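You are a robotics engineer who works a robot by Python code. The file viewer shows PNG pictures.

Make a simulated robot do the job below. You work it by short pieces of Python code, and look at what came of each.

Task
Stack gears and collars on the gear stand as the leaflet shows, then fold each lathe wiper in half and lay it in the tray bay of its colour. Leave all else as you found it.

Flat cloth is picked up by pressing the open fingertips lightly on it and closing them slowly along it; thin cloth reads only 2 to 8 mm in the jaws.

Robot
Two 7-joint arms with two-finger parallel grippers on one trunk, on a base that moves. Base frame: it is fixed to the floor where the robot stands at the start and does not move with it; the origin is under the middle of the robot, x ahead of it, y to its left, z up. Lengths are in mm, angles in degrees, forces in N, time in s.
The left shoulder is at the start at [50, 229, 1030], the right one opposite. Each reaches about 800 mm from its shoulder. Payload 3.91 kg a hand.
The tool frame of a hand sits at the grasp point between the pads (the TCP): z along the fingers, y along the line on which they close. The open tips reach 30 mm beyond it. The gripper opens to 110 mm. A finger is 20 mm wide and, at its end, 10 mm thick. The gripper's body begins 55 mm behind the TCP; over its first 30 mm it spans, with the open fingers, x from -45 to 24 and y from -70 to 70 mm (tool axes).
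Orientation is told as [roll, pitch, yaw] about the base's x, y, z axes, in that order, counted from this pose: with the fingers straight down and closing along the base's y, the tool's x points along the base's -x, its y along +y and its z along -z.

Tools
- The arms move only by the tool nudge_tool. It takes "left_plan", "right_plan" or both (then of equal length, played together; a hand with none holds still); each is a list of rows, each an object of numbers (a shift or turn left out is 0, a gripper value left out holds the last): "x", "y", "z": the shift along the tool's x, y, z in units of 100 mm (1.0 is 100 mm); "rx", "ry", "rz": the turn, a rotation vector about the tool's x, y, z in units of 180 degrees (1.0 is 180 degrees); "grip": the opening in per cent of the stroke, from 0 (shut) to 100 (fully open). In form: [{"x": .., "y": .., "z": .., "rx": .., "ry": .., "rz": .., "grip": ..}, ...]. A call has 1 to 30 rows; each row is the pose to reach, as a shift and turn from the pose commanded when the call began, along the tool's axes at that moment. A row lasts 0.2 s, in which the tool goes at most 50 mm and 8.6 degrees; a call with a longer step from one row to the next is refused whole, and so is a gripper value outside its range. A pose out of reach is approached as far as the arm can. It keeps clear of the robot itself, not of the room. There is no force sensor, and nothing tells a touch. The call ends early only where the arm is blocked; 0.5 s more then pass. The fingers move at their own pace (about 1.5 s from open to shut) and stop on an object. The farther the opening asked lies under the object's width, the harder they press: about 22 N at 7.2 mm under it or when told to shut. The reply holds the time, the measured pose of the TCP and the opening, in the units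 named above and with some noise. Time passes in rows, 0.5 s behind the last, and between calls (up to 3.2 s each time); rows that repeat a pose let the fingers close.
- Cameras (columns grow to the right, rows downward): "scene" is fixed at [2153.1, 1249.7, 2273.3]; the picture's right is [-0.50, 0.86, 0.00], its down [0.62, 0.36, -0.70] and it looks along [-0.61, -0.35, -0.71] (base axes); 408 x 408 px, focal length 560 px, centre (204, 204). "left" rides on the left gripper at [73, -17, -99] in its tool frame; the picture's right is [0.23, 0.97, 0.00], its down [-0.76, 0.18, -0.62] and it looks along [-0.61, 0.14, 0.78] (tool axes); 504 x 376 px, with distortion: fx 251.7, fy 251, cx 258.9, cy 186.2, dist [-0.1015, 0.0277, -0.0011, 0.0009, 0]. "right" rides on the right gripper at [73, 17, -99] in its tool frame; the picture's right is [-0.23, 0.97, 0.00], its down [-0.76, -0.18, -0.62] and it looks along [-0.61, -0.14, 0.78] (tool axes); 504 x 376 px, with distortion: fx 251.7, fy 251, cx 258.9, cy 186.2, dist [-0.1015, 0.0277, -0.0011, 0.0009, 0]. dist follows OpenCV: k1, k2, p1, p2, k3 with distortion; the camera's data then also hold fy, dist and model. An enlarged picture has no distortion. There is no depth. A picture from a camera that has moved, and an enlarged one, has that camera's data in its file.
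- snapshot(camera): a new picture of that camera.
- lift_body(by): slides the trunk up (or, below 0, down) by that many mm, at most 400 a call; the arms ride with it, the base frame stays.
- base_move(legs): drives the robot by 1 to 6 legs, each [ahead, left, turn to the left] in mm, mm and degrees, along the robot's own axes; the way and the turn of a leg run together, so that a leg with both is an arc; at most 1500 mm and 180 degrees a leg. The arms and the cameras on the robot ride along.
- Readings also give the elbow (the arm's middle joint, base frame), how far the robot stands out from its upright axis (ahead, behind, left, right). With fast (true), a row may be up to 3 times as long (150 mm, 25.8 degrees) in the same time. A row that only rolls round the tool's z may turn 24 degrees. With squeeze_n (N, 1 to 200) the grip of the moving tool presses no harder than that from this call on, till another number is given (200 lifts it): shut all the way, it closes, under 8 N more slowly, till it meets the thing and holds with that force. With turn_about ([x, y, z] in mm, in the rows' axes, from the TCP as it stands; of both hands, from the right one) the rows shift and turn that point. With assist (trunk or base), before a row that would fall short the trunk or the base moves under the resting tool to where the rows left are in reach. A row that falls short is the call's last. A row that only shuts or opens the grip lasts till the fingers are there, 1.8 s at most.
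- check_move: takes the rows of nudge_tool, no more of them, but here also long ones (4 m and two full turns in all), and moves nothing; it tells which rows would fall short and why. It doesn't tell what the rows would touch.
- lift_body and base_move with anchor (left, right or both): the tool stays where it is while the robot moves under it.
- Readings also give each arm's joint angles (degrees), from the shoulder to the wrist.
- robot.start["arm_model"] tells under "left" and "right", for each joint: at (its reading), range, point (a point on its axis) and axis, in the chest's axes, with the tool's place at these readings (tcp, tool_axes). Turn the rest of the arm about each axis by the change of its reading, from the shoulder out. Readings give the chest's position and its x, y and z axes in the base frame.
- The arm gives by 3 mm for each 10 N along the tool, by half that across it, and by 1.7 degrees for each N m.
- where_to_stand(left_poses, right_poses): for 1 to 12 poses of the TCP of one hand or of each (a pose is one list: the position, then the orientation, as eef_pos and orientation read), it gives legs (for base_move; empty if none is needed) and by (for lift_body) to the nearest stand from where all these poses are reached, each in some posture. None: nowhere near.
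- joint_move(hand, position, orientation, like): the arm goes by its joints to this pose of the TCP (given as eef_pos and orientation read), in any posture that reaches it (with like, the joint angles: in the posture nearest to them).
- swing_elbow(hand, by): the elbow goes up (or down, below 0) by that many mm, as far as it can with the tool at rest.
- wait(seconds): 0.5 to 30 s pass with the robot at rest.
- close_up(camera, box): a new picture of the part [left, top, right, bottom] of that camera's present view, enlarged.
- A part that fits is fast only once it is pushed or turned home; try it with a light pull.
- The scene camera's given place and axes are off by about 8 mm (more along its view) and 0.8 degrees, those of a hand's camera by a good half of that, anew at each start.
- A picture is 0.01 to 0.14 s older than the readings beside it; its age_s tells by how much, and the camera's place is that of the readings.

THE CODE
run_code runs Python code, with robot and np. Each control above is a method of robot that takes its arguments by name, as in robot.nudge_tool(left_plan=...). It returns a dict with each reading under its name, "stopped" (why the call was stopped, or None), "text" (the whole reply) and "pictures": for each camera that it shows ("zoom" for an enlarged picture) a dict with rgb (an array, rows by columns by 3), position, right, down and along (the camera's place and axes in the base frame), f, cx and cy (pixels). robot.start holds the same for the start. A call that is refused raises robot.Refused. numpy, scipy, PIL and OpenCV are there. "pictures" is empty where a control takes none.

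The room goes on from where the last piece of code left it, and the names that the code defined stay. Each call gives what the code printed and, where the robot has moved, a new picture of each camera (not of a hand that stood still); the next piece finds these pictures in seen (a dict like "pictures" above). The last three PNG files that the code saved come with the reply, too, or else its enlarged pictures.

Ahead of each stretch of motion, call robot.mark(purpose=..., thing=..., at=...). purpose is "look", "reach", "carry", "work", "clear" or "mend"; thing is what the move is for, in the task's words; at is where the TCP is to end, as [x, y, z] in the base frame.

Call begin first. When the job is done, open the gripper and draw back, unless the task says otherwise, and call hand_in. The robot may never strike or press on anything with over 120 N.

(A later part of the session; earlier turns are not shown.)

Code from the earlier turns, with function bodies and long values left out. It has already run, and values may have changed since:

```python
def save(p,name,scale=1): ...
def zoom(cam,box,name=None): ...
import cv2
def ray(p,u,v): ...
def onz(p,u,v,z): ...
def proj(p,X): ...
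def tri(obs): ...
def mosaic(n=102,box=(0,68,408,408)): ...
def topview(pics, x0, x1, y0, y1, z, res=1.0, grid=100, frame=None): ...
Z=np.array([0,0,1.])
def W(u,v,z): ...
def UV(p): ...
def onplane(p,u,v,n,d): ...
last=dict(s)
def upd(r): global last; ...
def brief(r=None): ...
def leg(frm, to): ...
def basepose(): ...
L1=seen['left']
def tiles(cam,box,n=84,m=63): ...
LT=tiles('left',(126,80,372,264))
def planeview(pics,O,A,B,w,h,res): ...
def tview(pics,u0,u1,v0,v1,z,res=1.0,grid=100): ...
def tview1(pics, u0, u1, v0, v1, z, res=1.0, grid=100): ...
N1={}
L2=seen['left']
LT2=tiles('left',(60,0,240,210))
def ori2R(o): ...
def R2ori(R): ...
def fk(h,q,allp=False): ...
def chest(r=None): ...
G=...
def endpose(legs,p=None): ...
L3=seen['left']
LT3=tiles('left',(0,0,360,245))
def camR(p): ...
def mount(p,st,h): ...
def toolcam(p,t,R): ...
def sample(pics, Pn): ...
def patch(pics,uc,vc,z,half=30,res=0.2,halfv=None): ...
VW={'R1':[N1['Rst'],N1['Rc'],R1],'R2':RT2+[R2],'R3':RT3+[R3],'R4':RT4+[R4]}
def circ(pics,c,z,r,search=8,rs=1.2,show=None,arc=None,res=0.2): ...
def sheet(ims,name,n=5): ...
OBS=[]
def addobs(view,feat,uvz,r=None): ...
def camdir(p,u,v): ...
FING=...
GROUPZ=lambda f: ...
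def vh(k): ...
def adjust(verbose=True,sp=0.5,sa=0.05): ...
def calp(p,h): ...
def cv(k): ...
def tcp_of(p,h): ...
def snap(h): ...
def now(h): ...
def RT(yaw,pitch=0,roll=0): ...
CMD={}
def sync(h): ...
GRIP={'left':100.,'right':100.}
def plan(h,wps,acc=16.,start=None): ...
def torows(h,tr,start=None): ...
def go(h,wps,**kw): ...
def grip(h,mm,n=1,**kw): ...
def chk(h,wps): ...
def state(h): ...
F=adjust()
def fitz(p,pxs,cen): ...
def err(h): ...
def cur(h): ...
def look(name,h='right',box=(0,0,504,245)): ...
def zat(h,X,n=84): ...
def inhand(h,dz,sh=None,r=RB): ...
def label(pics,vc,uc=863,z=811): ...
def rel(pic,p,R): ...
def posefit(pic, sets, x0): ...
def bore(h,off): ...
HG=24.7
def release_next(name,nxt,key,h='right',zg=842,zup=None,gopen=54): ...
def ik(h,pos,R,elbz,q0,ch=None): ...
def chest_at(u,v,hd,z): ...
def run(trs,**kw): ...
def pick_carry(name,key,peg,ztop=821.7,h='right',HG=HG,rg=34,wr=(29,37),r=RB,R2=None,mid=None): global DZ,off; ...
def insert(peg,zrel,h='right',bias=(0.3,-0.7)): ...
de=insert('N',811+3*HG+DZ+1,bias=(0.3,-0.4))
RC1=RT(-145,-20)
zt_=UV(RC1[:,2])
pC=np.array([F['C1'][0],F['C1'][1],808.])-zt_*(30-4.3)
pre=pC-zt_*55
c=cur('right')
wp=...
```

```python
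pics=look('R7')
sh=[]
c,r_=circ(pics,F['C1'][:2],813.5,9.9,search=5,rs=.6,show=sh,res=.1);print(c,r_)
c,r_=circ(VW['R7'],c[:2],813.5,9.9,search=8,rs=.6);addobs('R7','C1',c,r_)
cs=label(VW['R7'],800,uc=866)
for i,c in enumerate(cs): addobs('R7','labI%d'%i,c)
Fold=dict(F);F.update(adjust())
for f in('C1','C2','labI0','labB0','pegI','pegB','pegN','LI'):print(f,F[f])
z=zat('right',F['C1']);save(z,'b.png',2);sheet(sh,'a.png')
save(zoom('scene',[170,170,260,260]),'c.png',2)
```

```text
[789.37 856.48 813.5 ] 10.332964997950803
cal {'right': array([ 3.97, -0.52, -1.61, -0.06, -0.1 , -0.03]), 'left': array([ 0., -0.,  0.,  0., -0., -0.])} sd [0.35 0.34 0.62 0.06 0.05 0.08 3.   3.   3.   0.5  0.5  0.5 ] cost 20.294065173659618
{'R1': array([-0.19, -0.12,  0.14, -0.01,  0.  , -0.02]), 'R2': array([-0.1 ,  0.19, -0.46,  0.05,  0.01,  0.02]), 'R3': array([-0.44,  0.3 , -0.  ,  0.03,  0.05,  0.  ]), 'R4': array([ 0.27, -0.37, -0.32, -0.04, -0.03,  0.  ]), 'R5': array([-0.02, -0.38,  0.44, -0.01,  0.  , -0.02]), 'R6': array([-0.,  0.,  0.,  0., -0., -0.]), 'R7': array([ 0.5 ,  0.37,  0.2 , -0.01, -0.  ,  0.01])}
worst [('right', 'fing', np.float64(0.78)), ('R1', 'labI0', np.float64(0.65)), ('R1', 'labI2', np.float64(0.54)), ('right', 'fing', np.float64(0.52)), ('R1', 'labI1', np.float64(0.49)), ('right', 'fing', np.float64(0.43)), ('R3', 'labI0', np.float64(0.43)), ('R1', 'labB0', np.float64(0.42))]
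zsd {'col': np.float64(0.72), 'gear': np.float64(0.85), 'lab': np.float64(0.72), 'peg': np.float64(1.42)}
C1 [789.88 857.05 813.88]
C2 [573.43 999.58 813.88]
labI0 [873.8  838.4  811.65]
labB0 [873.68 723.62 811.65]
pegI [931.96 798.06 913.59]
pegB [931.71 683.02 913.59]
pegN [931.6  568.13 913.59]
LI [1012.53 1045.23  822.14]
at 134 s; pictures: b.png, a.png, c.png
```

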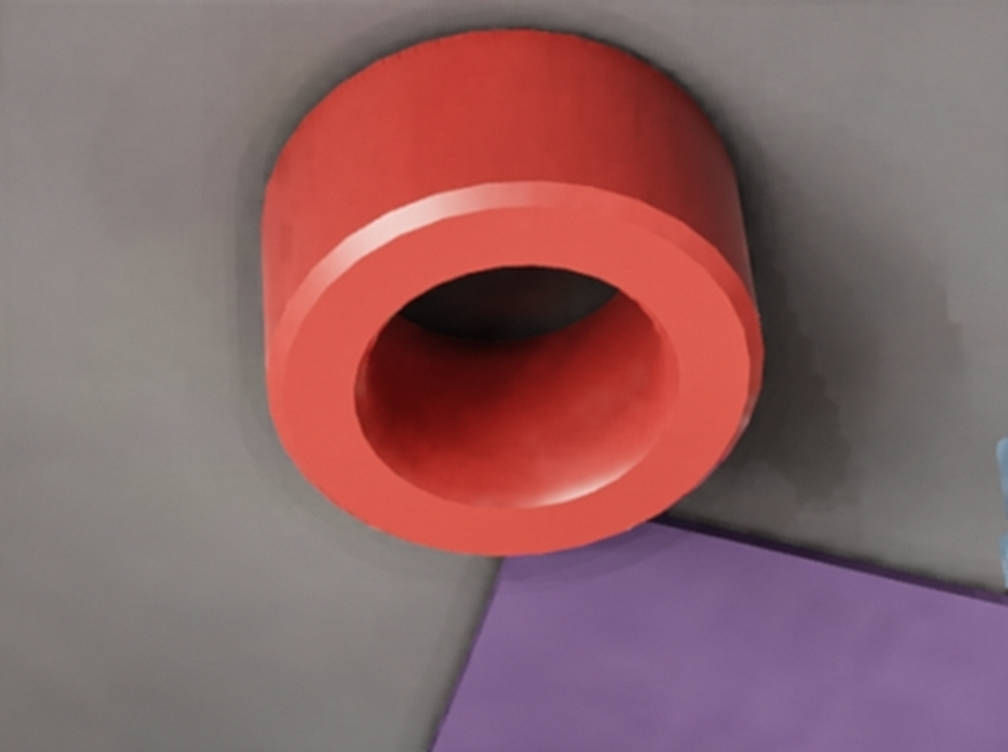

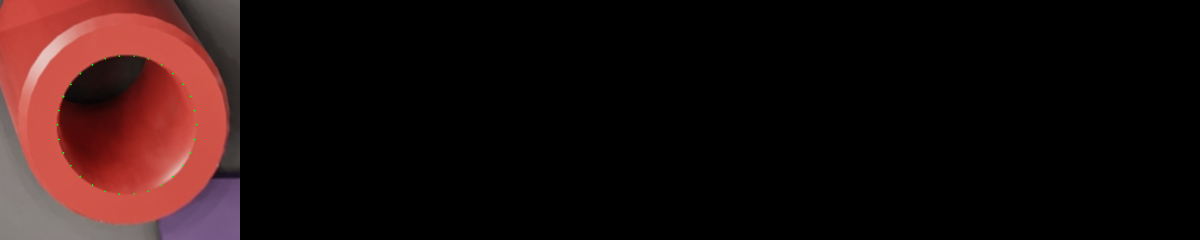

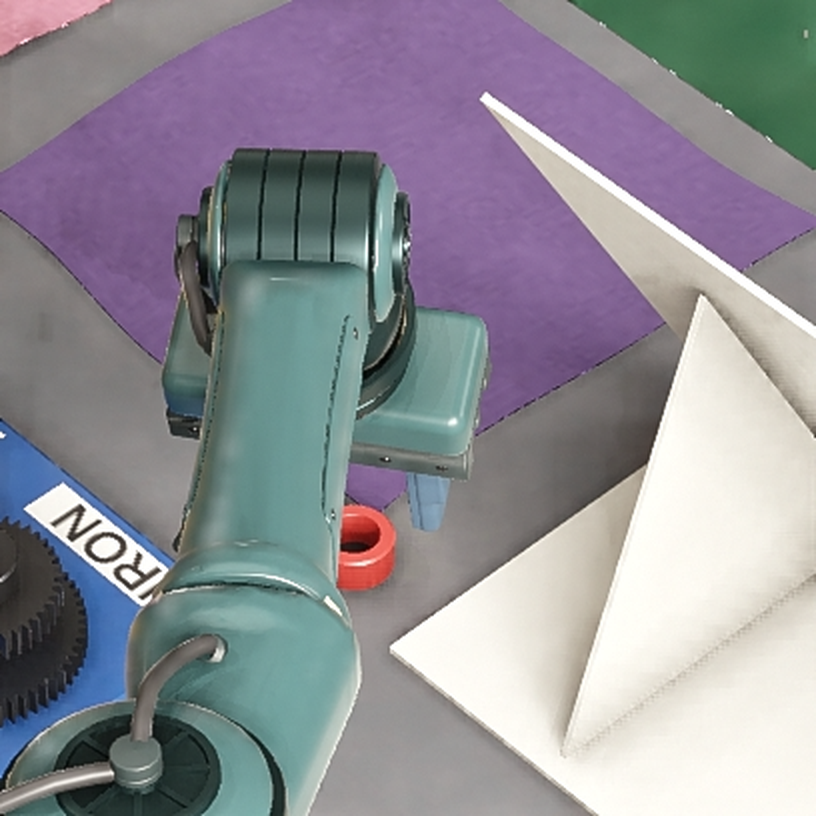

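```python
RC1=RT(-147,-20);zt_=UV(RC1[:,2])
pC=np.array([789.7,856.8,808.3])-zt_*(30-4.3)
go('right',[dict(p=pC,R=RC1,g=50,v=25)]);state('right')
grip('right',0);state('right');assert 28<last['right_gripper_width']<35
def inhand2(h,offp,nrm_h=None,r=10.3,sh=None):
    p,R=now(h);c=UV(p+R@offp);z=zat(h,c)
    cc,r_=circ([z],c[:2],c[2],r,search=6,rs=.5,show=sh,res=0.1)
    return cc,r_,R.T@(W(*cc)-p)
p,R=now('right');offC=R.T@(W(789.7,856.8,813.8)-p);upC=R.T@Z
ih=inhand2('right',offC);print(offC,ih);offC=ih[2]
robot.mark(purpose='carry',thing='collar',at=list(W(1020,726,1070)))
go('right',[dict(p=pC-zt_*130,b=50),dict(p=(900,830,1030),b=50),dict(p=(1020,726,1070),R=RT(-146,-20))]);state('right')
print(inhand2('right',offC))
```

```text
right at [797.02 861.85 834.05] err [-0.05  0.26  1.6 ] rot [-0.12  0.01 -0.07] w 50.2 q [89.2, 64.5, -101.6, 76.1, -90.2, 58.1, -171.6] elb [1084.94 1072.17 1076.  ] chest 1081.2 t 135.6
right at [797.12 861.72 834.02] err [0.05 0.13 1.57] rot [-0.14  0.04 -0.05] w 30.8 q [89.2, 64.5, -101.6, 76.1, -90.2, 58.1, -171.5] elb [1084.94 1072.17 1076.  ] chest 1081.2 t 136.4
[-1.41  0.06 22.05] (array([788.48, 856.59, 813.8 ]), np.float64(10.470028695035657), array([-2.48, -0.43, 22.44]))
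right at [1020.46  725.02 1069.69] err [ 0.46 -0.98 -0.31] rot [-0.25  0.03 -0.31] w 30.7 q [117.3, 58.0, -88.6, 116.3, -82.2, 93.5, -125.5] elb [1087.46 1050.69 1165.2 ] chest 1080.9 t 139.2
(array([1011.89,  719.67, 1049.48]), np.float64(10.504962406457885), array([-2.52, -0.36, 22.45]))
at 139 s; pictures: scene, right, 667_zoom.png, 673_zoom.png
```

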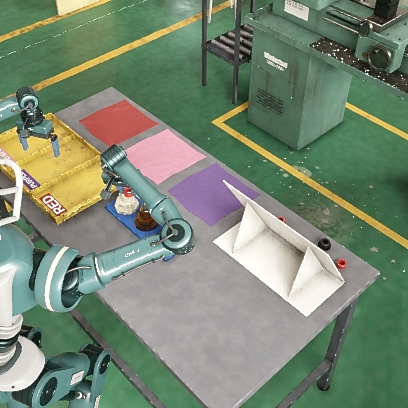

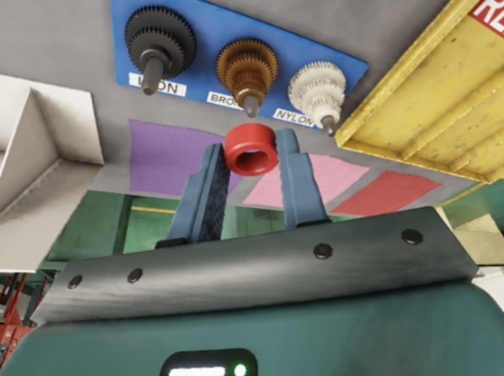

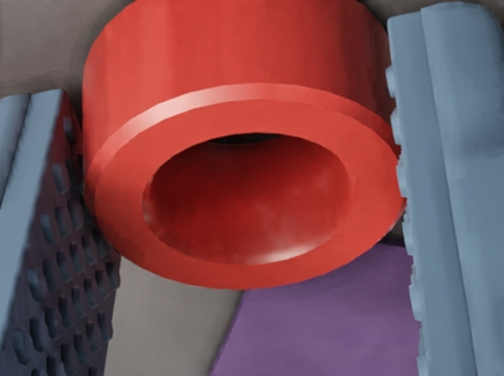

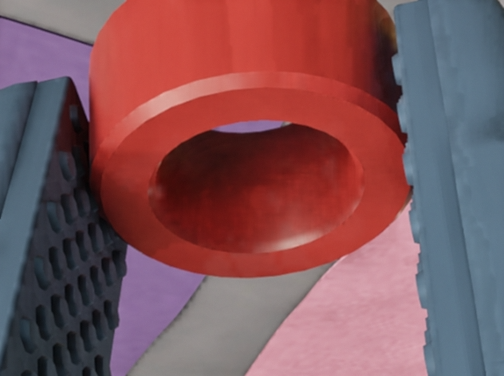

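```python
VW['L1']=[N1['Lc1'],N1['Lc2']]+LT+[L1];VW['L2']=LT2+[L2];VW['L3']=LT3+[L3]
VW['L6']=tiles('left',(0,0,504,250))+[snap('left')]
fc=zoom('left',[112,105,196,168]);fd=zoom('left',[316,140,400,203])
save(np.hstack([fc['rgb'],fd['rgb']]),'b.png',1.5)
sh=[]
for g in('LN','LB','MN','MB','SN','MI'):
    c,r_=circ(VW['L2'],F[g][:2],822,10,search=12,rs=0.5,show=sh);print(g,c,r_);addobs('L2',g,c,r_)
G['SI']=(548,1178)
for g,c0 in(('C2',F['C2'][:2]),('C3',(572,1265)),('SI',G['SI'])):
    c,r_=circ(VW['L1'],c0,822 if g=='SI' else 814,10.2,search=12,rs=0.5,show=sh);print(g,c,r_);addobs('L1',g,c,r_)
c,r_=circ(VW['R2'],(572,1265),814,10.3,search=12,rs=0.5,show=sh);print('C3',c,r_);addobs('R2','C3',c,r_)
for k in('L3','L5'):
    c,r_=circ(VW[k],F['pegN'][:2],913.5,5,search=10,rs=0.4,show=sh);print(k,c,r_);addobs(k,'pegN',c,r_)
sheet(sh,'a.png')
```

```text
LN [1116.71 1209.32  822.  ] 9.822671799965933
LB [ 974.52 1248.96  822.  ] 9.839665185676111
MN [1138.64 1076.14  822.  ] 9.837522358382781
MB [ 886.53 1103.67  822.  ] 9.848069870537223
SN [ 884.5  1005.99  822.  ] 9.802204409385991
MI [1061.05  854.56  822.  ] 9.844106363649155
C2 [ 578.85 1005.18  814.  ] 10.15726138812213
C3 [ 576.26 1276.48  814.  ] 10.222777495301452
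SI [ 551.   1183.77  822.  ] 9.859704546449438
C3 [ 568.73 1270.16  814.  ] 10.154430696623791
L3 [929.97 560.86 913.5 ] 4.871169726717002
L5 [938.48 558.49 913.5 ] 4.512030318440225
at 139 s; pictures: b.png, a.png
```

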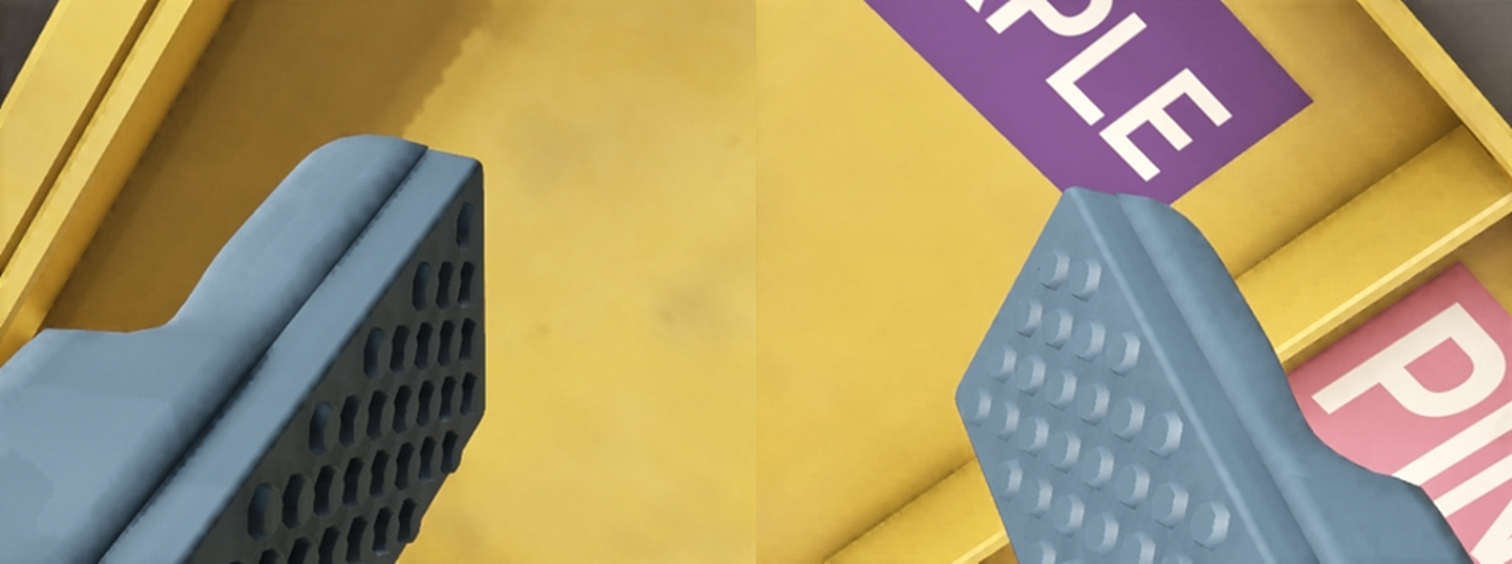

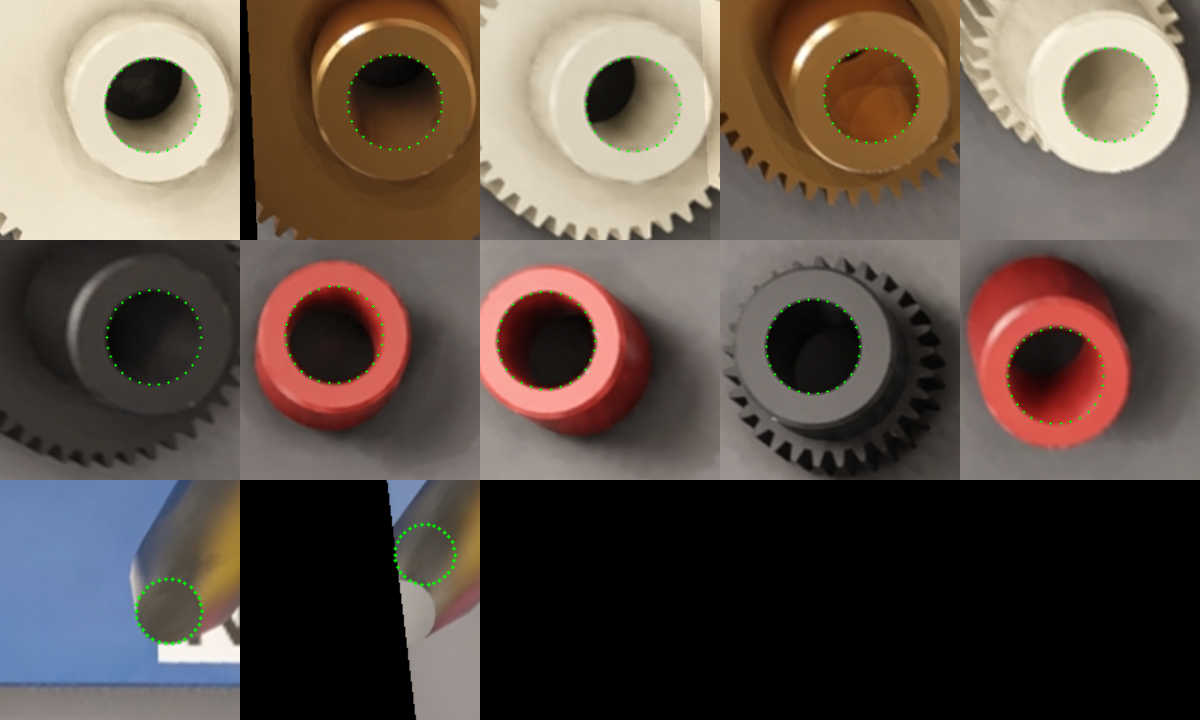

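```python
OBS[:]=[o for o in OBS if not(o[0]=='L5' and o[1]=='pegN')]
FING['left']=[(camdir(fc,483/1.5,159/1.5),(10,-54.9,30)),(camdir(fc,486/1.5,413/1.5),(-10,-54.9,30)),(camdir(fd,(1069-756)/1.5,184/1.5),(10,54.9,30)),(camdir(fd,(954-756)/1.5,397/1.5),(-10,54.9,30))]
for k in('L5','L6'):
    im,f=patch(VW[k],875,560,811.6,half=40,halfv=70,res=0.25);save(im,k+'.png')
F.update(adjust())
for f in('C2','C3','SI','pegI','pegB','pegN','LI','labI0'):print(f,F[f])
def tv2(pics,u0,u1,v0,v1,z,res=1.0,grid=50):
    im,f=patch(pics,(u0+u1)/2,(v0+v1)/2,z,half=(u1-u0)/2,halfv=(v1-v0)/2,res=res);im=np.ascontiguousarray(im)
    for x in np.arange(np.ceil(u0/grid)*grid,u1,grid):
        r=int(round((u1-x)/res));cv2.putText(im,str(int(x)),(2,r+4),0,0.4,(0,255,255),1)
        for y in np.arange(np.ceil(v0/grid)*grid,v1,grid): cv2.drawMarker(im,(int(round((v1-y)/res)),r),(0,255,255),0,5,1)
    for y in np.arange(np.ceil(v0/grid)*grid,v1,grid): cv2.putText(im,str(int(y)),(int((v1-y)/res)-12,12),0,0.4,(0,255,255),1)
    return im
save(tv2(cv('L3'),480,1240,-140,620,800,res=0.7),'a.png')
save(tv2(cv('R3'),480,1240,100,920,798,res=0.7),'b.png')
```

```text
cal {'right': array([ 3.99, -0.54, -1.34, -0.06, -0.11,  0.02]), 'left': array([ 1.55, -1.93, -0.79,  0.37, -0.54, -0.08])} sd [0.33 0.33 0.52 0.06 0.05 0.07 0.4  0.42 0.62 0.1  0.08 0.08] cost 26.247970788002217
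{'L1': array([-0.14, -0.12,  0.03, -0.01,  0.01,  0.01]), 'L2': array([ 0.23,  0.04,  0.17, -0.01,  0.  ,  0.  ]), 'L3': array([ 0.17, -0.01, -0.1 , -0.01, -0.02, -0.01]), 'R1': array([-0.28,  0.03,  0.19,  0.  ,  0.01, -0.02]), 'R2': array([-0.15, -0.01, -0.99,  0.03, -0.  ,  0.01]), 'R3': array([-0.55,  0.38,  0.01,  0.04,  0.06, -0.  ]), 'R4': array([ 0.11, -0.3 , -0.24, -0.04, -0.02,  0.  ]), 'R5': array([-0.18, -0.59,  0.38, -0.01,  0.01, -0.02]), 'R6': array([ 0.19,  0.12,  0.12,  0.01, -0.01, -0.  ]), 'R7': array([ 0.61,  0.42,  0.18, -0.01, -0.  ,  0.01])}
worst [('right', 'fing', np.float64(0.77)), ('R1', 'labI0', np.float64(0.62)), ('R1', 'labI2', np.float64(0.54)), ('left', 'fing', np.float64(0.54)), ('left', 'fing', np.float64(0.48)), ('R1', 'labI1', np.float64(0.48)), ('R3', 'labI0', np.float64(0.43)), ('R1', 'labN0', np.float64(0.43))]
zsd {'col': np.float64(0.64), 'gear': np.float64(0.72), 'lab': np.float64(0.65), 'peg': np.float64(1.06)}
C2 [573.64 999.96 813.77]
C3 [ 571.39 1269.99  813.77]
SI [ 546.16 1178.17  822.08]
pegI [931.9  797.91 913.69]
pegB [931.53 682.98 913.69]
pegN [931.27 568.16 913.69]
LI [1012.38 1044.99  822.08]
labI0 [873.71 838.36 811.58]
at 139 s; pictures: L6.png, a.png, b.png
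```

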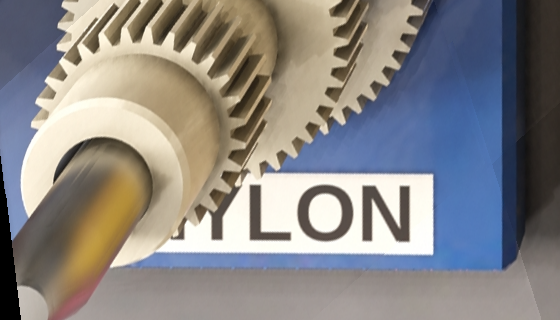

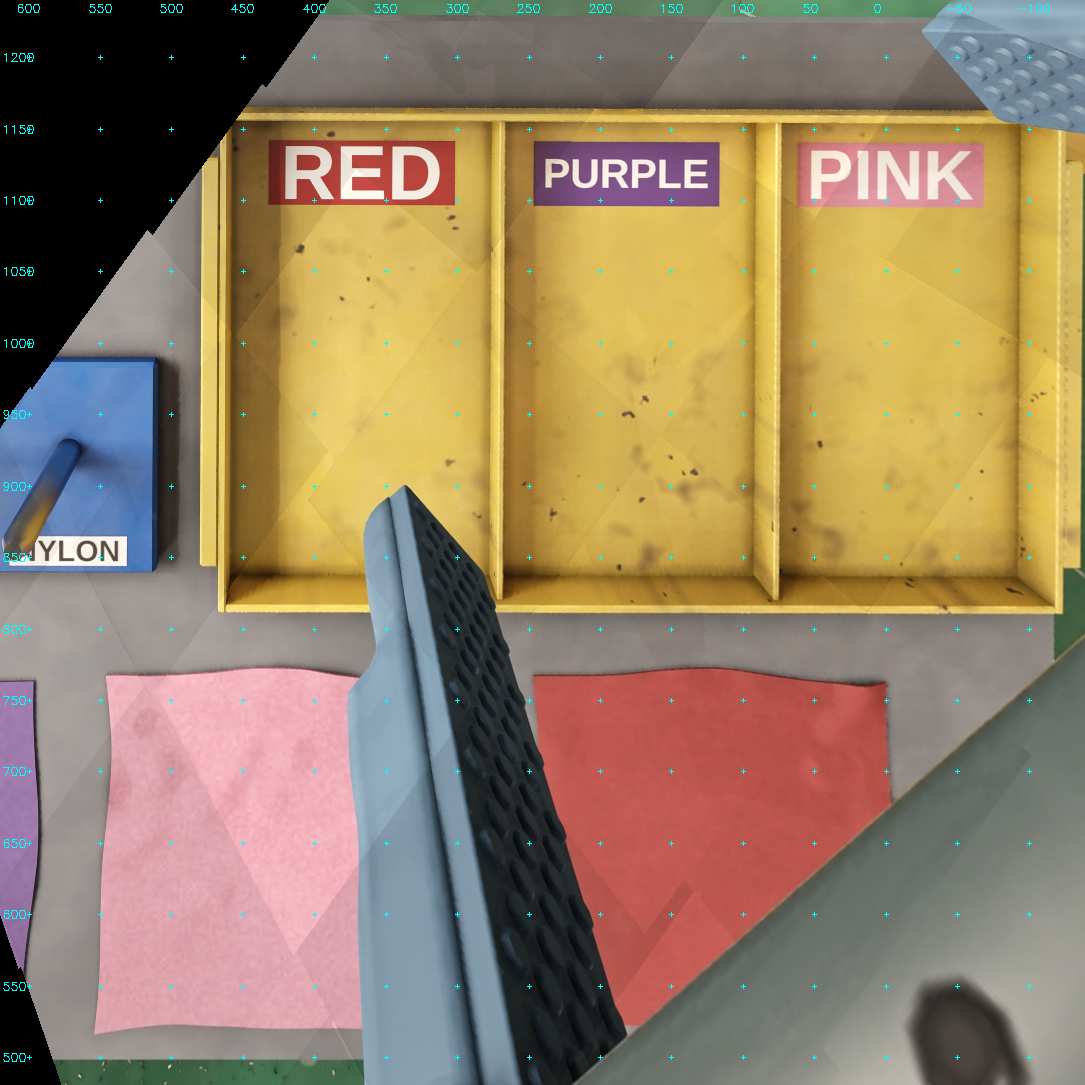

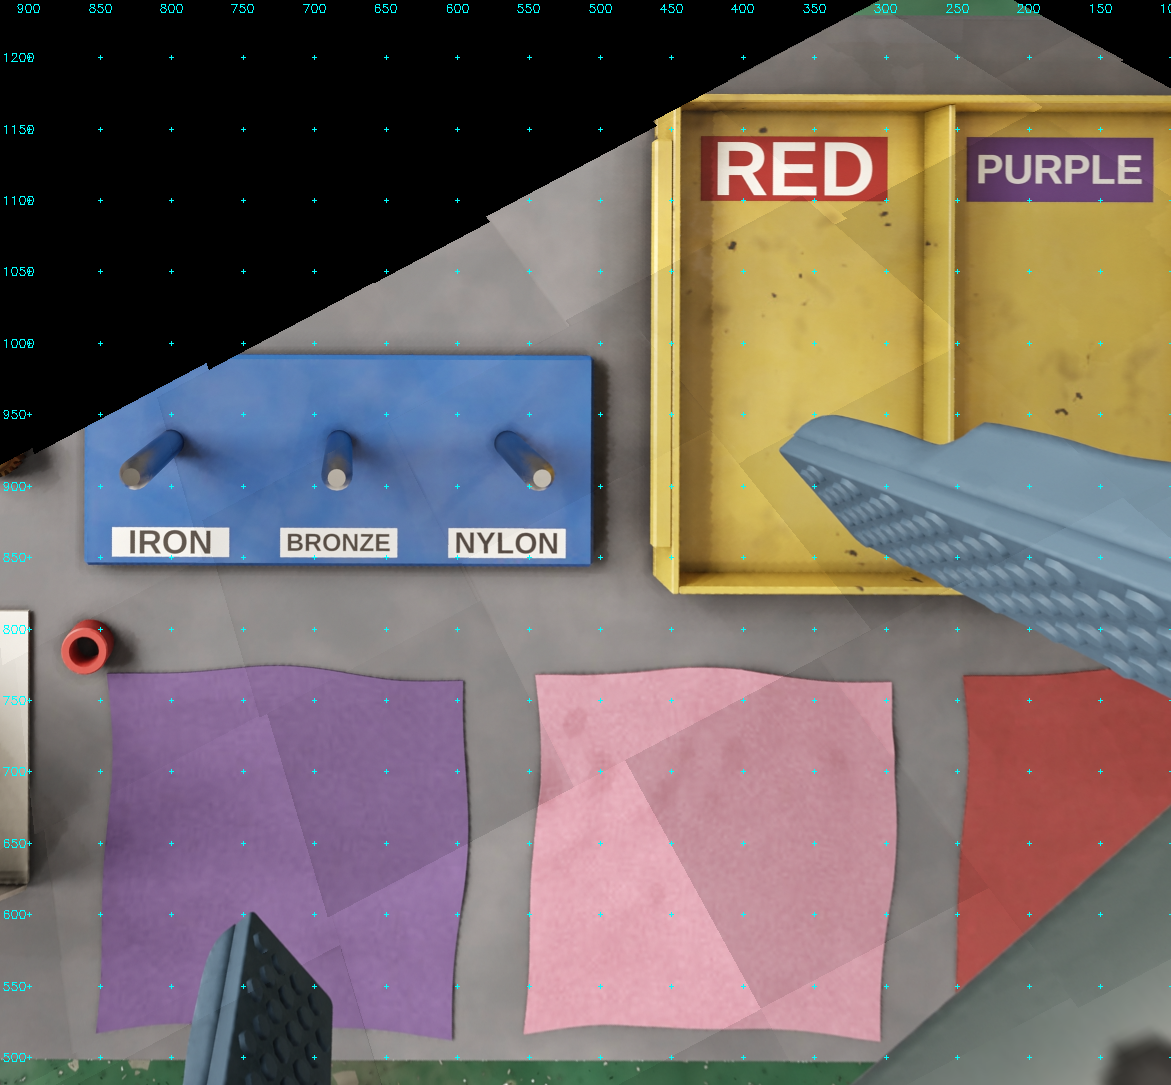

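```python
def panel_dist(P):
    P=np.atleast_2d(P);A=np.array([618,797.]);B=np.array([768,1058.]);d=B-A
    t=np.clip(((P[:,[0,2]]-A)@d)/(d@d),0,1);q=A+t[:,None]*d
    dv=np.maximum(np.maximum(899-P[:,1],P[:,1]-1322),0)
    return np.sqrt(((P[:,[0,2]]-q)**2).sum(1)+dv**2)
def armpts(h,q,ch):
    c0,Rc=ch;t,Rt,pts=fk(h,q,True);S,E,Wr=[UV(c0+Rc@pts[i]) for i in(1,3,5)]
    return S,E,Wr,UV(c0+Rc@t)
def armclear(h,q,ch):
    S,E,Wr,T=armpts(h,q,ch);f=np.linspace(0,1,30)[:,None]
    return panel_dist(np.vstack([S+(E-S)*f,E+(Wr-E)*f])).min()
np.set_printoptions(precision=1)
TGn={'SI':((546,1178,842),70),'C2':((574,1000,832),35),'C3':((571,1270,832),75),'pI':((932,798,985),20),'pIl':((932,798,905),20),'pBl':((932,683,920),20)}
for cand in [(350,530,0,1190),(350,500,0,1190),(320,520,0,1170),(330,520,-10,1190)]:
    print(cand);ch=chest_at(*cand)
    for nm,(p,yw) in TGn.items():
        out=[]
        for de in(-80,0,60):
            q_,e,el,m=ik('left',W(*p),RT(yw),cand[3]+de,np.array([100,50,-88,80,-88,90,-120.]),ch);out.append((round(e),round(m),round(armclear('left',q_,ch))))
            if de==0:qq=q_
        print('  ',nm,qq,out)
    q_,e,el,m=ik('right',W(920,565,925),RT(20,-20),cand[3],np.array([100,50,-88,80,-88,90,-120.]),ch);print('   R',q_,e,m)
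np.set_printoptions(precision=2)
```

```text
(350, 530, 0, 1190)
   SI [  83.7  108.2 -116.3   86.7  -85.6   57.9 -133.2] [(0, 16, 180), (0, 31, 180), (0, 33, 180)]
   C2 [  81.7  105.6 -119.1  119.6 -108.3   57.2 -126.2] [(0, 4, 150), (0, 24, 150), (0, 24, 150)]
   C3 [ -35.9   93.6  -15.9   52.7  -50.1   53.5 -155.3] [(0, -13, 153), (0, 17, 153), (2, -59, 154)]
   pI [  90.3   36.5  -93.5   65.9  -88.4   87.  -130.7] [(0, 11, 80), (0, 28, 128), (0, 25, 163)]
   pIl [  91.7   32.9 -113.5   62.7  -77.9   70.7 -132.5] [(0, 27, 54), (0, 34, 99), (0, 1, 138)]
   pBl [  91.3   20.9 -109.5   62.1  -79.7   73.9 -120.5] [(0, 24, 99), (0, 38, 143), (0, 8, 195)]
   R [  91.2    4.4 -109.2   68.8  -97.5   58.8 -130.5] 1.5931906180597437e-11 27.42256659846169
(350, 500, 0, 1190)
   SI [  82.2  105.2 -116.2   78.5  -80.    57.6 -140.2] [(0, 14, 180), (0, 31, 180), (0, 22, 180)]
   C2 [  82.5  106.8 -118.6  114.6 -104.4   56.9 -133.5] [(0, 7, 150), (0, 28, 150), (0, 29, 150)]
   C3 [  96.5   72.4 -186.2   37.5   -0.    54.2 -177.4] [(0, -38, 153), (1, -39, 153), (5, -45, 156)]
   pI [  90.3   39.1  -93.6   64.7  -88.4   87.  -134.5] [(0, 11, 86), (0, 28, 131), (0, 23, 166)]
   pIl [  91.8   35.4 -114.    61.5  -77.3   70.7 -136.5] [(0, 27, 62), (0, 33, 103), (0, -2, 141)]
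   pBl [  91.3   24.8 -109.2   63.4  -80.3   73.9 -122.9] [(0, 24, 109), (0, 38, 149), (0, 9, 198)]
   R [  91.3   -1.3 -110.3   63.3  -95.1   58.5 -130.7] 1.8108226170658835e-09 21.746975951799254
(320, 520, 0, 1170)
   SI [  83.   104.6 -111.5   82.9  -84.2   62.2 -133.5] [(0, 14, 180), (0, 35, 180), (0, 33, 180)]
   C2 [  81.4  102.9 -112.9  116.4 -103.2   61.3 -128.5] [(0, 4, 150), (0, 28, 150), (0, 28, 150)]
   C3 [ 112.2   82.2 -164.7   45.7  -45.7   57.8 -156.9] [(0, -28, 153), (0, -18, 153), (3, -54, 154)]
   pI [  89.9   30.9  -88.6   52.8  -90.9   91.  -138.1] [(0, 6, 89), (0, 24, 123), (0, 24, 158)]
   pIl [  91.5   28.1 -112.2   50.4  -74.9   74.5 -140.1] [(0, 23, 64), (0, 32, 97), (0, -9, 139)]
   pBl [  91.1   17.1 -107.3   50.4  -78.1   77.7 -128.1] [(0, 19, 127), (0, 37, 151), (0, 2, 201)]
   R [  91.1   -0.  -106.7   57.6  -93.3   60.8 -138.8] 2.6504492272634527e-13 22.955250239292226
(330, 520, -10, 1190)
   SI [  85.9  119.1 -119.3   82.4  -82.7   57.7 -139.4] [(0, 19, 180), (0, 28, 180), (0, 25, 180)]
   C2 [  85.6  120.3 -122.8  118.  -107.    57.1 -132.9] [(0, 16, 150), (0, 24, 150), (0, 26, 150)]
   C3 [  39.5   94.4 -106.8   44.8  -29.1   52.7 -167.8] [(0, 8, 153), (0, 4, 153), (4, -7, 155)]
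   pI [  90.3   52.1  -93.4   72.1  -88.8   87.1 -130.1] [(0, 11, 79), (0, 28, 128), (0, 22, 163)]
   pIl [  92.    48.8 -112.5   69.   -80.9   70.9 -131.5] [(0, 27, 53), (0, 34, 98), (0, 1, 136)]
   pBl [  91.4   37.2 -108.2   70.2  -82.9   74.1 -118.1] [(0, 24, 91), (0, 39, 138), (0, 10, 188)]
   R [  92.1  -19.2 -121.    40.7  -74.    53.7 -150.2] 3.117715399708409e-13 3.794939075448024
at 139 s; pictures: none, as the robot has not moved
```

```python
robot.mark(purpose='reach',thing='small iron gear, round the table',at=list(W(877,691,1180)))
r=upd(robot.lift_body(by=110))
pts=[basepose(),(1580,1380,-112),(1440,1690,-100),(1200,1775,-92),(500,1775,-82),(120,1390,-12),(300,580,0)]
legs=[leg(a,b) for a,b in zip(pts[:-1],pts[1:])];print(np.array(legs))
r=upd(robot.base_move(legs=legs));brief()
```

```text
[[-542.12 -383.56   39.15]
 [-259.88 -220.43   12.  ]
 [ -59.5  -247.77    8.  ]
 [ -36.68 -699.93   10.  ]
 [  23.87 -575.62   70.  ]
 [ 264.16 -788.19   12.  ]]
left uvz [ 849.86  728.26 1180.3 ] ori [0.1, 0.0, -15.0] w 109.8 q [111.0, 24.1, -91.0, 69.8, -74.4, 103.5, -132.5] elb [ 633.47  922.15 1295.8 ]
right uvz [ 754.81  358.98 1181.8 ] ori [0.3, -20.2, -10.5] w 30.7 q [117.9, 58.0, -89.4, 116.3, -82.0, 93.1, -125.7] elb [ 544.81  102.02 1276.6 ]
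base uv [319.44 578.88] hd 1.6 chest z 1190.6 t 167.7 stopped None
at 168 s; pictures: scene, right, left
```

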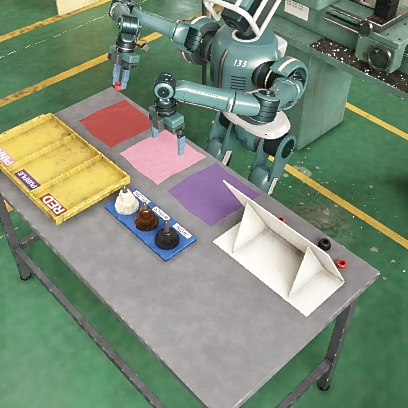

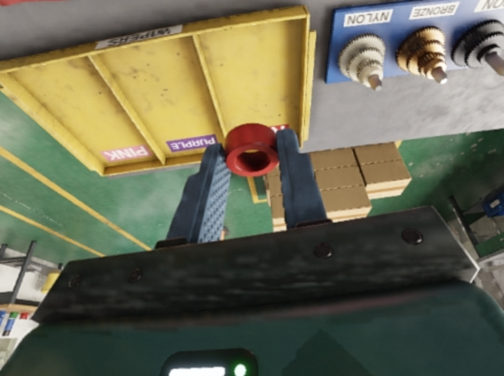

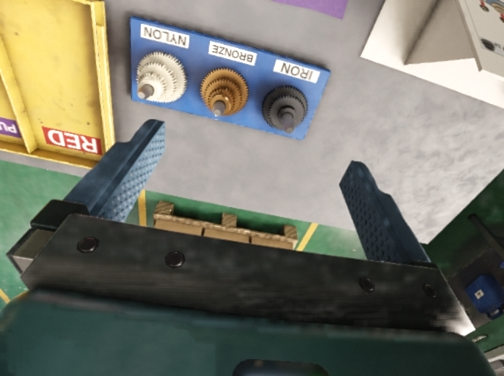

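```python
sync('left');sync('right')
VW['L7']=tiles('left',(0,0,400,170))+[snap('left')]
VW['R8']=tiles('right',(0,0,504,200))+[snap('right')]
sh=[]
def uncal_guess(k,X):
    # where the uncalibrated view sees X on its plane
    pc=calp(VW[k][-1],vh(k));u,v=proj(pc,W(*X))[0];return UV(onz(VW[k][-1],u,v,X[2]))
for k,gs in(('L7','IBN'),('R8','BN')):
    for g in gs:
        X=F['peg'+g];c0=uncal_guess(k,X)
        c,r_=circ(VW[k],c0[:2],X[2],5,search=2.5,rs=0.3,show=sh,res=.12);print(k,g,c-c0,r_);addobs(k,'peg'+g,c,r_)
for k,gs in(('L7','IBN'),('R8','N')):
    for g in gs:
        c0=uncal_guess(k,(F['lab%s0'%g]+F['lab%s3'%g])/2)
        cs=label(VW[k],c0[1],uc=c0[0],z=811.6);print(k,g,cs.mean(0)-c0)
        for i,c in enumerate(cs): addobs(k,'lab%s%d'%(g,i),c)
sheet(sh,'a.png')
F.update(adjust())
for f in('C2','C3','SI','pegI','pegB','pegN','LI','labI0'):print(f,F[f])
g=F['SI']
wpSI=[dict(p=(640,830,1130),R=RT(40),b=80,g=54),dict(p=(g[0],g[1]-30,980),R=RT(70),b=70),dict(p=(g[0],g[1],905),b=20),dict(p=(g[0],g[1],880))]
print(chk('left',wpSI+[dict(p=(g[0],g[1],842)),dict(p=(g[0],g[1],930)),dict(p=(560,800,990),R=RT(30)),dict(p=(932,798,985),R=RT(20)),dict(p=(932,798,905)),dict(p=(932,683,985))]))
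```

```text
L7 I [-1.09  0.27  0.  ] 4.999030392675887
L7 B [-1.4  0.6  0. ] 4.987222902085658
L7 N [-1.89  0.87  0.  ] 4.983174857675998
R8 B [-1.18 -3.84  0.  ] 4.994892243210254
R8 N [-1.4  -3.49  0.  ] 4.960248648676809
L7 I [-1.    0.7   0.02]
L7 B [-1.41  0.47  0.02]
L7 N [-1.77  0.69  0.02]
R8 N [-0.52 -2.98  0.02]
cal {'right': array([ 4.08, -0.59, -1.58, -0.09, -0.11,  0.11]), 'left': array([ 1.55, -2.22, -0.73,  0.28, -0.56, -0.11])} sd [0.31 0.32 0.45 0.06 0.05 0.05 0.38 0.38 0.54 0.08 0.07 0.06] cost 36.23591215226077
{'L1': array([-0.25, -0.01, -0.02, -0.  ,  0.02,  0.  ]), 'L2': array([ 0.38,  0.14,  0.08, -0.  , -0.02, -0.02]), 'L3': array([ 0.27, -0.11, -0.2 , -0.02, -0.03, -0.01]), 'L7': array([ 0.17, -0.58,  0.16, -0.06, -0.02,  0.02]), 'R1': array([-0.51, -0.08,  0.07, -0.  ,  0.04, -0.03]), 'R2': array([-0.22, -0.08, -1.38,  0.04,  0.  ,  0.03]), 'R3': array([-0.65,  0.43,  0.08,  0.04,  0.07, -0.02]), 'R4': array([-0.04, -0.38, -0.34, -0.04, -0.  , -0.01]), 'R5': array([-0.07, -0.62,  0.45, -0.  ,  0.  , -0.01]), 'R6': array([ 0.25,  0.11,  0.14,  0.01, -0.01, -0.  ]), 'R7': array([ 0.6 ,  0.33,  0.08, -0.  , -0.  ,  0.01]), 'R8': array([ 0.03,  1.04,  0.36,  0.06, -0.02,  0.05])}
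worst [('right', 'fing', np.float64(0.76)), ('R1', 'labI0', np.float64(0.63)), ('R1', 'labI1', np.float64(0.54)), ('left', 'fing', np.float64(0.52)), ('R1', 'labI2', np.float64(0.51)), ('left', 'fing', np.float64(0.48)), ('R1', 'labB0', np.float64(0.45)), ('R1', 'labN0', np.float64(0.45))]
zsd {'col': np.float64(0.57), 'gear': np.float64(0.69), 'lab': np.float64(0.56), 'peg': np.float64(0.5)}
C2 [ 574.02 1000.05  813.77]
C3 [ 571.88 1270.    813.77]
SI [ 546.52 1178.1   822.39]
pegI [931.96 797.65 913.35]
pegB [931.4  682.68 913.35]
pegN [930.88 567.66 913.35]
LI [1012.49 1044.78  822.39]
labI0 [873.98 838.08 811.65]
left hand would fall short: row 12, 13, 14 (row 12: joint 4 at its end (1 is at the shoulder); short by 5.0 mm and 0.0 degrees; another posture of the arm reaches the last pose; with assist the robot looks for a place from which the rows are in reach)
at 168 s; pictures: scene, a.png
```

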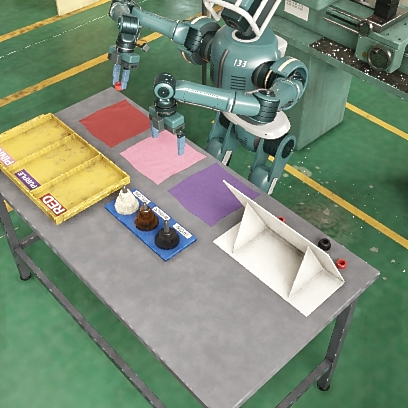

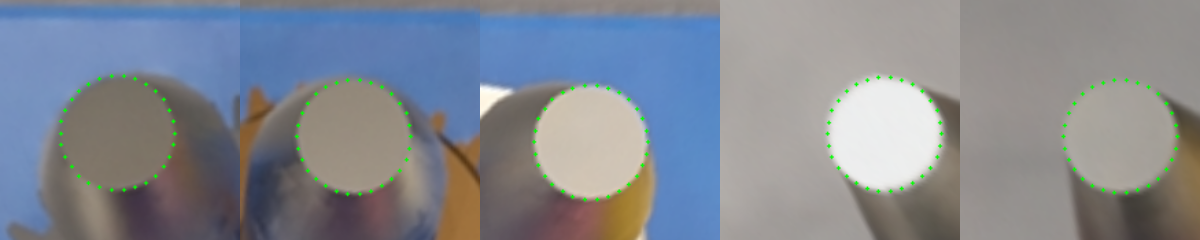

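```python
def handpts(h,w=60):
    P=[]
    for sy in(-1,1):
        for x in(-10,10):
            P+=[(x,sy*(w/2+10),30),(x,sy*(w/2+18),0),(x,sy*(w/2+20),-50)]
        for x in(-45,24,-10):
            for y in(35,75): P+=[(x,sy*y,-55),(x,sy*y,-125)]
    cy=17 if h=='right' else -17
    for dx in(-20,22):
        for dy in(-28,28):
            for dz in(-22,18): P.append((73+dx,cy+dy,-99+dz))
    for a in np.arange(0,6.28,0.785):
        for z in(-140,-190,-230): P.append((48*np.cos(a),48*np.sin(a),z))
    return np.array(P,float)
def clear(h,tr,extra=None):
    best=(1e9,)
    for (p0,R0_,g0),(p1,R1_,g1) in zip([(CMD[h][0],CMD[h][1],GRIP[h])]+tr[:-1],tr):
        for f in(.33,.66,1):
            H=handpts(h,g1*1.1)
            if extra is not None: H=np.vstack([H,extra])
            P=UV(p0+(p1-p0)*f+H@R1_.T);d=panel_dist(P)
            if d.min()<best[0]: best=(round(d.min(),1),UV(p1).round(),H[d.argmin()])
    return best
g=F['SI']
wpSI=[dict(p=(640,900,1150),R=RT(35),b=90,g=54),dict(p=(g[0],g[1]-20,990),R=RT(70),b=70),dict(p=(g[0],g[1],905),b=20),dict(p=(g[0],g[1],870),v=30)]
print(clear('left',plan('left',wpSI)))
back=[dict(p=(g[0],g[1],842)),dict(p=(g[0],g[1],930),b=45),dict(p=(610,940,1020),R=RT(45),b=70),dict(p=(730,770,1020),R=RT(25),b=70),dict(p=(932,798,990),R=RT(20),b=16),dict(p=(932,798,965))]
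print(clear('left',plan('left',wpSI+back)))
print(chk('left',wpSI+back+[dict(p=(932,798,905)),dict(p=(932,798,985)),dict(p=(932,683,985)),dict(p=(932,683,915))]))
```

```text
(np.float64(50.3), array([ 547., 1178.,  870.]), array([-10., -37.,  30.]))
(np.float64(32.3), array([ 789.,  779., 1011.]), array([-45.,  75., -55.]))
every row is in reach
at 168 s; pictures: scene
```

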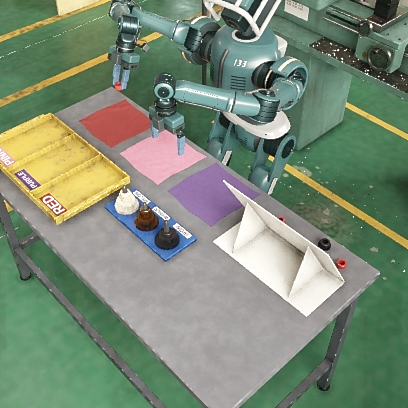

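```python
robot.mark(purpose='reach',thing='small iron gear',at=list(W(g[0],g[1],842)))
wpSI[-1]=dict(p=(g[0],g[1],843),v=30)
go('left',wpSI);state('left')
p,R=now('left');print(inhand('left',p[2]-822.2))
```

```text
left at [ 546.6  1176.49  841.97] err [ 0.08 -1.61 -1.03] rot [-0.07 -0.33 -0.19] w 54.1 q [103.0, 107.4, -127.9, 95.3, -96.6, 64.8, -121.0] elb [ 283.14 1110.35 1161.8 ] chest 1190.6 t 171.8
(array([ 545.73, 1177.98,  822.2 ]), np.float64(9.906157728951117), array([ 545.72, 1177.93,  822.27]), array([-1.08,  1.45, 19.76]))
at 172 s; pictures: scene, left, 782_zoom.png
```

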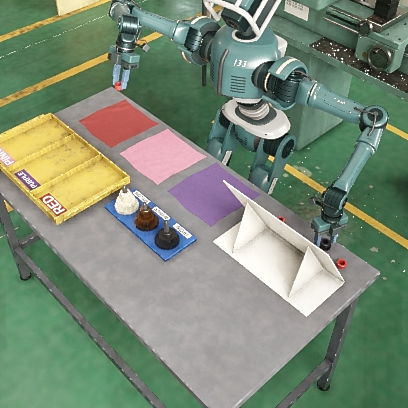

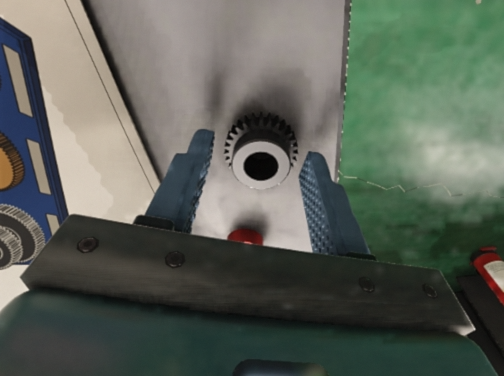

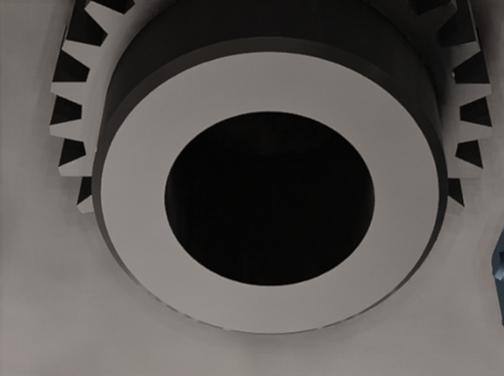

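```python
PEG={k:F['peg'+k][:2]+[-0.2,0] for k in 'IBN'}
def midL(c,t,zh):
    return [dict(p=(c[0],c[1],c[2]+100),b=45),dict(p=(610,940,1040),R=RT(45),b=70),dict(p=(740,760,1040),R=RT(25),b=70)]
sh=pick_carry('small iron gear','SI','I',ztop=822.2,h='left',rg=23,R2=RT(20),mid=midL)
ch=chest();print('arm clear',armclear('left',last['left_joint angles'],ch))
save(zoom('left',[170,50,350,200]),'b.png',1.5)
```

```text
before (np.float64(9.907918886805591), array([ 545.72, 1177.92,  822.29]), array([-1.08,  1.45, 19.76]))
w 33.3 closed (np.float64(9.83939359223501), array([ 545.83, 1179.15,  821.48]), array([-0.4 ,  0.01, 18.81]))
clear 28.77941609688355
left at [931.91 796.24 962.51] err [ 0.53 -1.27 -0.  ] rot [-0.23 -0.34  0.12] w 33.3 q [90.5, 22.1, -100.0, 50.9, -83.4, 82.3, -132.9] elb [ 657.81  915.71 1191.8 ] chest 1190.7 t 177.0
hover (np.float64(9.884109864922197), array([932.46, 796.38, 943.51]), array([-0.36,  0.02, 18.81]))
bore [932.43 796.24 931.7 ] peg [931.76 797.65]
arm clear 121.41803275447164
at 177 s; pictures: scene, left, b.png
```

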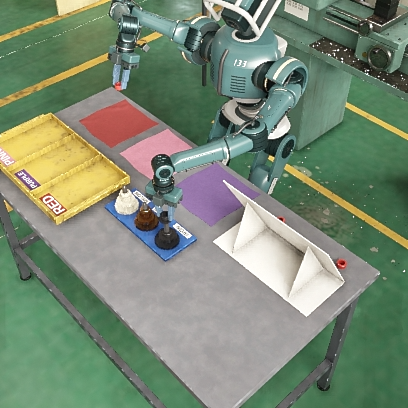

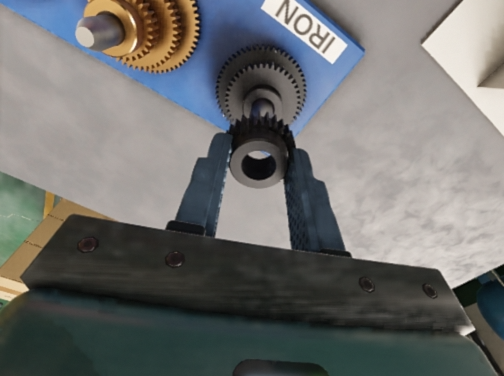

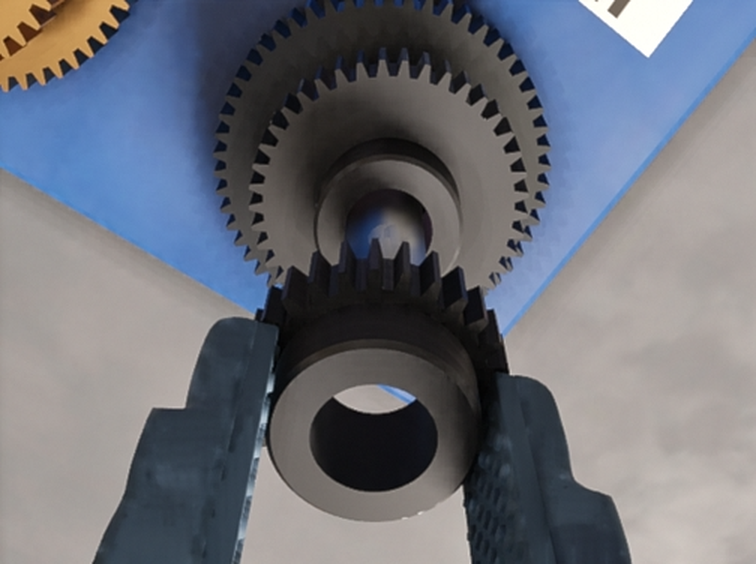

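```python
sh=[]
c,r_=circ([zat('left',F['pegB'])],F['pegB'][:2],913.35,5.0,search=3,rs=.3,show=sh,res=.1);print(c,r_,F['pegB'])
d=(c-F['pegB'])[:2];assert np.abs(d).max()<2.5
de=insert('I',811.6+3*HG+DZ+1,h='left',bias=d*0.5);print(de)
save(zoom('left',[160,40,360,260]),'a.png',1.2)
assert de[2]<2.5
robot.mark(purpose='clear',thing='small iron gear',at=list(W(*cur('left')[:2],985)))
grip('left',50)
print(inhand2('right',offC))
```

```text
[930.86 683.07 913.35] 4.941619626683101 [931.4  682.68 913.35]
left at [933.41 797.58 906.95] err [ 2.96 -1.55  0.84] rot [-0.19 -0.35  0.2 ] w 33.3 q [84.9, 20.7, -100.9, 47.8, -85.0, 77.0, -134.2] elb [ 660.2   906.62 1161.7 ] chest 1190.7 t 178.6
bore [933.94 797.6  876.14]
[ 2.44 -0.27  0.84]
(array([ 764.85,  359.05, 1161.24]), np.float64(10.50735805103692), array([-2.51, -0.32, 22.45]))
at 180 s; pictures: scene, left, a.png
```

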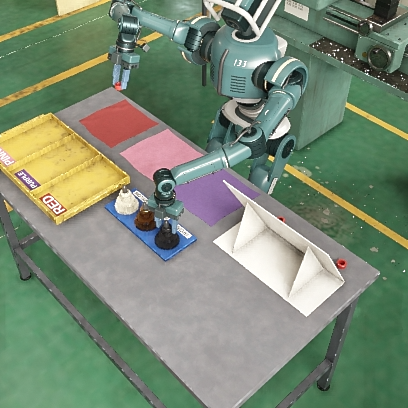

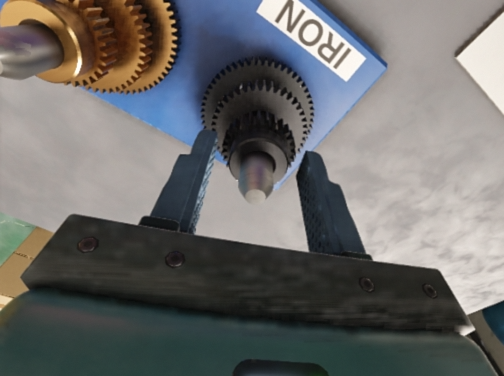

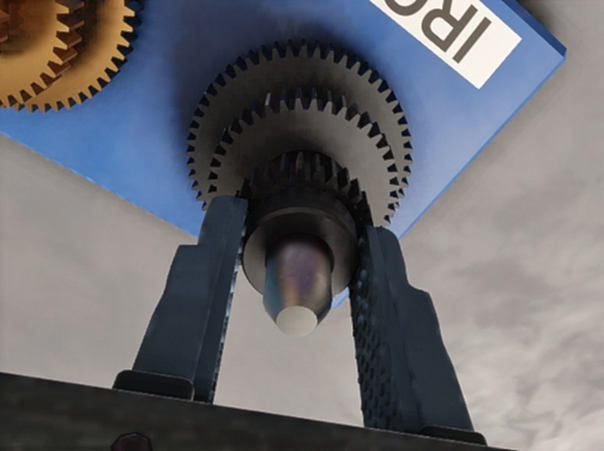

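```python
print(circ([zat('left',F['pegI'])],F['pegI'][:2],913.35,5.0,search=4,rs=.3,res=.1),F['pegI'])
HC=16.5;offC=np.array([-2.5,0,22.45])
RR=RT(20,-20)
def tcp_for(R,offp,X): return np.array(X,float)-UV(R@offp)
hov=tcp_for(RR,offC,(*PEG['N'],913.4+6+HC))
c=cur('left');g=F['C2']
wl=[dict(p=(c[0],c[1],1030),b=45,g=46),dict(p=(740,760,1040),R=RT(25),b=70),dict(p=(600,940,1030),R=RT(35),b=60),dict(p=(g[0],g[1],920),b=40),dict(p=(g[0],g[1],833),v=30)]
wr=[dict(p=hov+[0,0,45],R=RR,b=35,v=30),dict(p=hov,v=20)]
tl=plan('left',wl);tr=plan('right',wr);print(len(tl),len(tr),clear('left',tl))
tr=[(CMD['right'][0],CMD['right'][1],GRIP['right'])]*max(0,len(tl)-len(tr)-2)+tr
robot.mark(purpose='carry',thing='collar to the NYLON peg; left hand to the next collar',at=list(W(*hov)))
run({'left':tl,'right':tr});state('left');state('right')
sh=[];print(inhand2('right',offC,sh=sh),PEG['N'])
p,R=now('left');print(inhand('left',p[2]-813.8,sh,r=10.3))
sheet(sh,'a.png')
```

```text
(array([933.33, 798.02, 913.35]), np.float64(4.9805695336923534)) [931.96 797.65 913.35]
19 15 (np.float64(14.2), array([ 574., 1000.,  833.]), array([-45., -75., -55.]))
left at [574.98 999.07 830.92] err [ 0.95 -0.98 -2.08] rot [ 0.07 -0.17 -0.15] w 46.5 q [87.1, 94.3, -123.7, 122.2, -111.7, 59.4, -112.6] elb [ 347.73 1118.39 1182.8 ] chest 1191.1 t 183.8
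right at [922.4  566.31 954.35] err [ 1.14  2.08 -1.8 ] rot [ 0.24 -0.06  0.02] w 30.7 q [89.4, 13.6, -99.9, 69.7, -100.2, 64.6, -138.6] elb [ 684.28  306.72 1187.5 ] chest 1191.1 t 183.8
(array([931.97, 569.57, 934.13]), np.float64(10.487232697318397), array([-2.53, -0.29, 22.46])) [930.68 567.66]
(array([ 573.39, 1000.32,  813.8 ]), np.float64(10.226481033431208), array([ 573.76, 1000.74,  812.98]), array([ 0.65,  1.95, 17.12]))
at 184 s; pictures: scene, right, left, a.png
```

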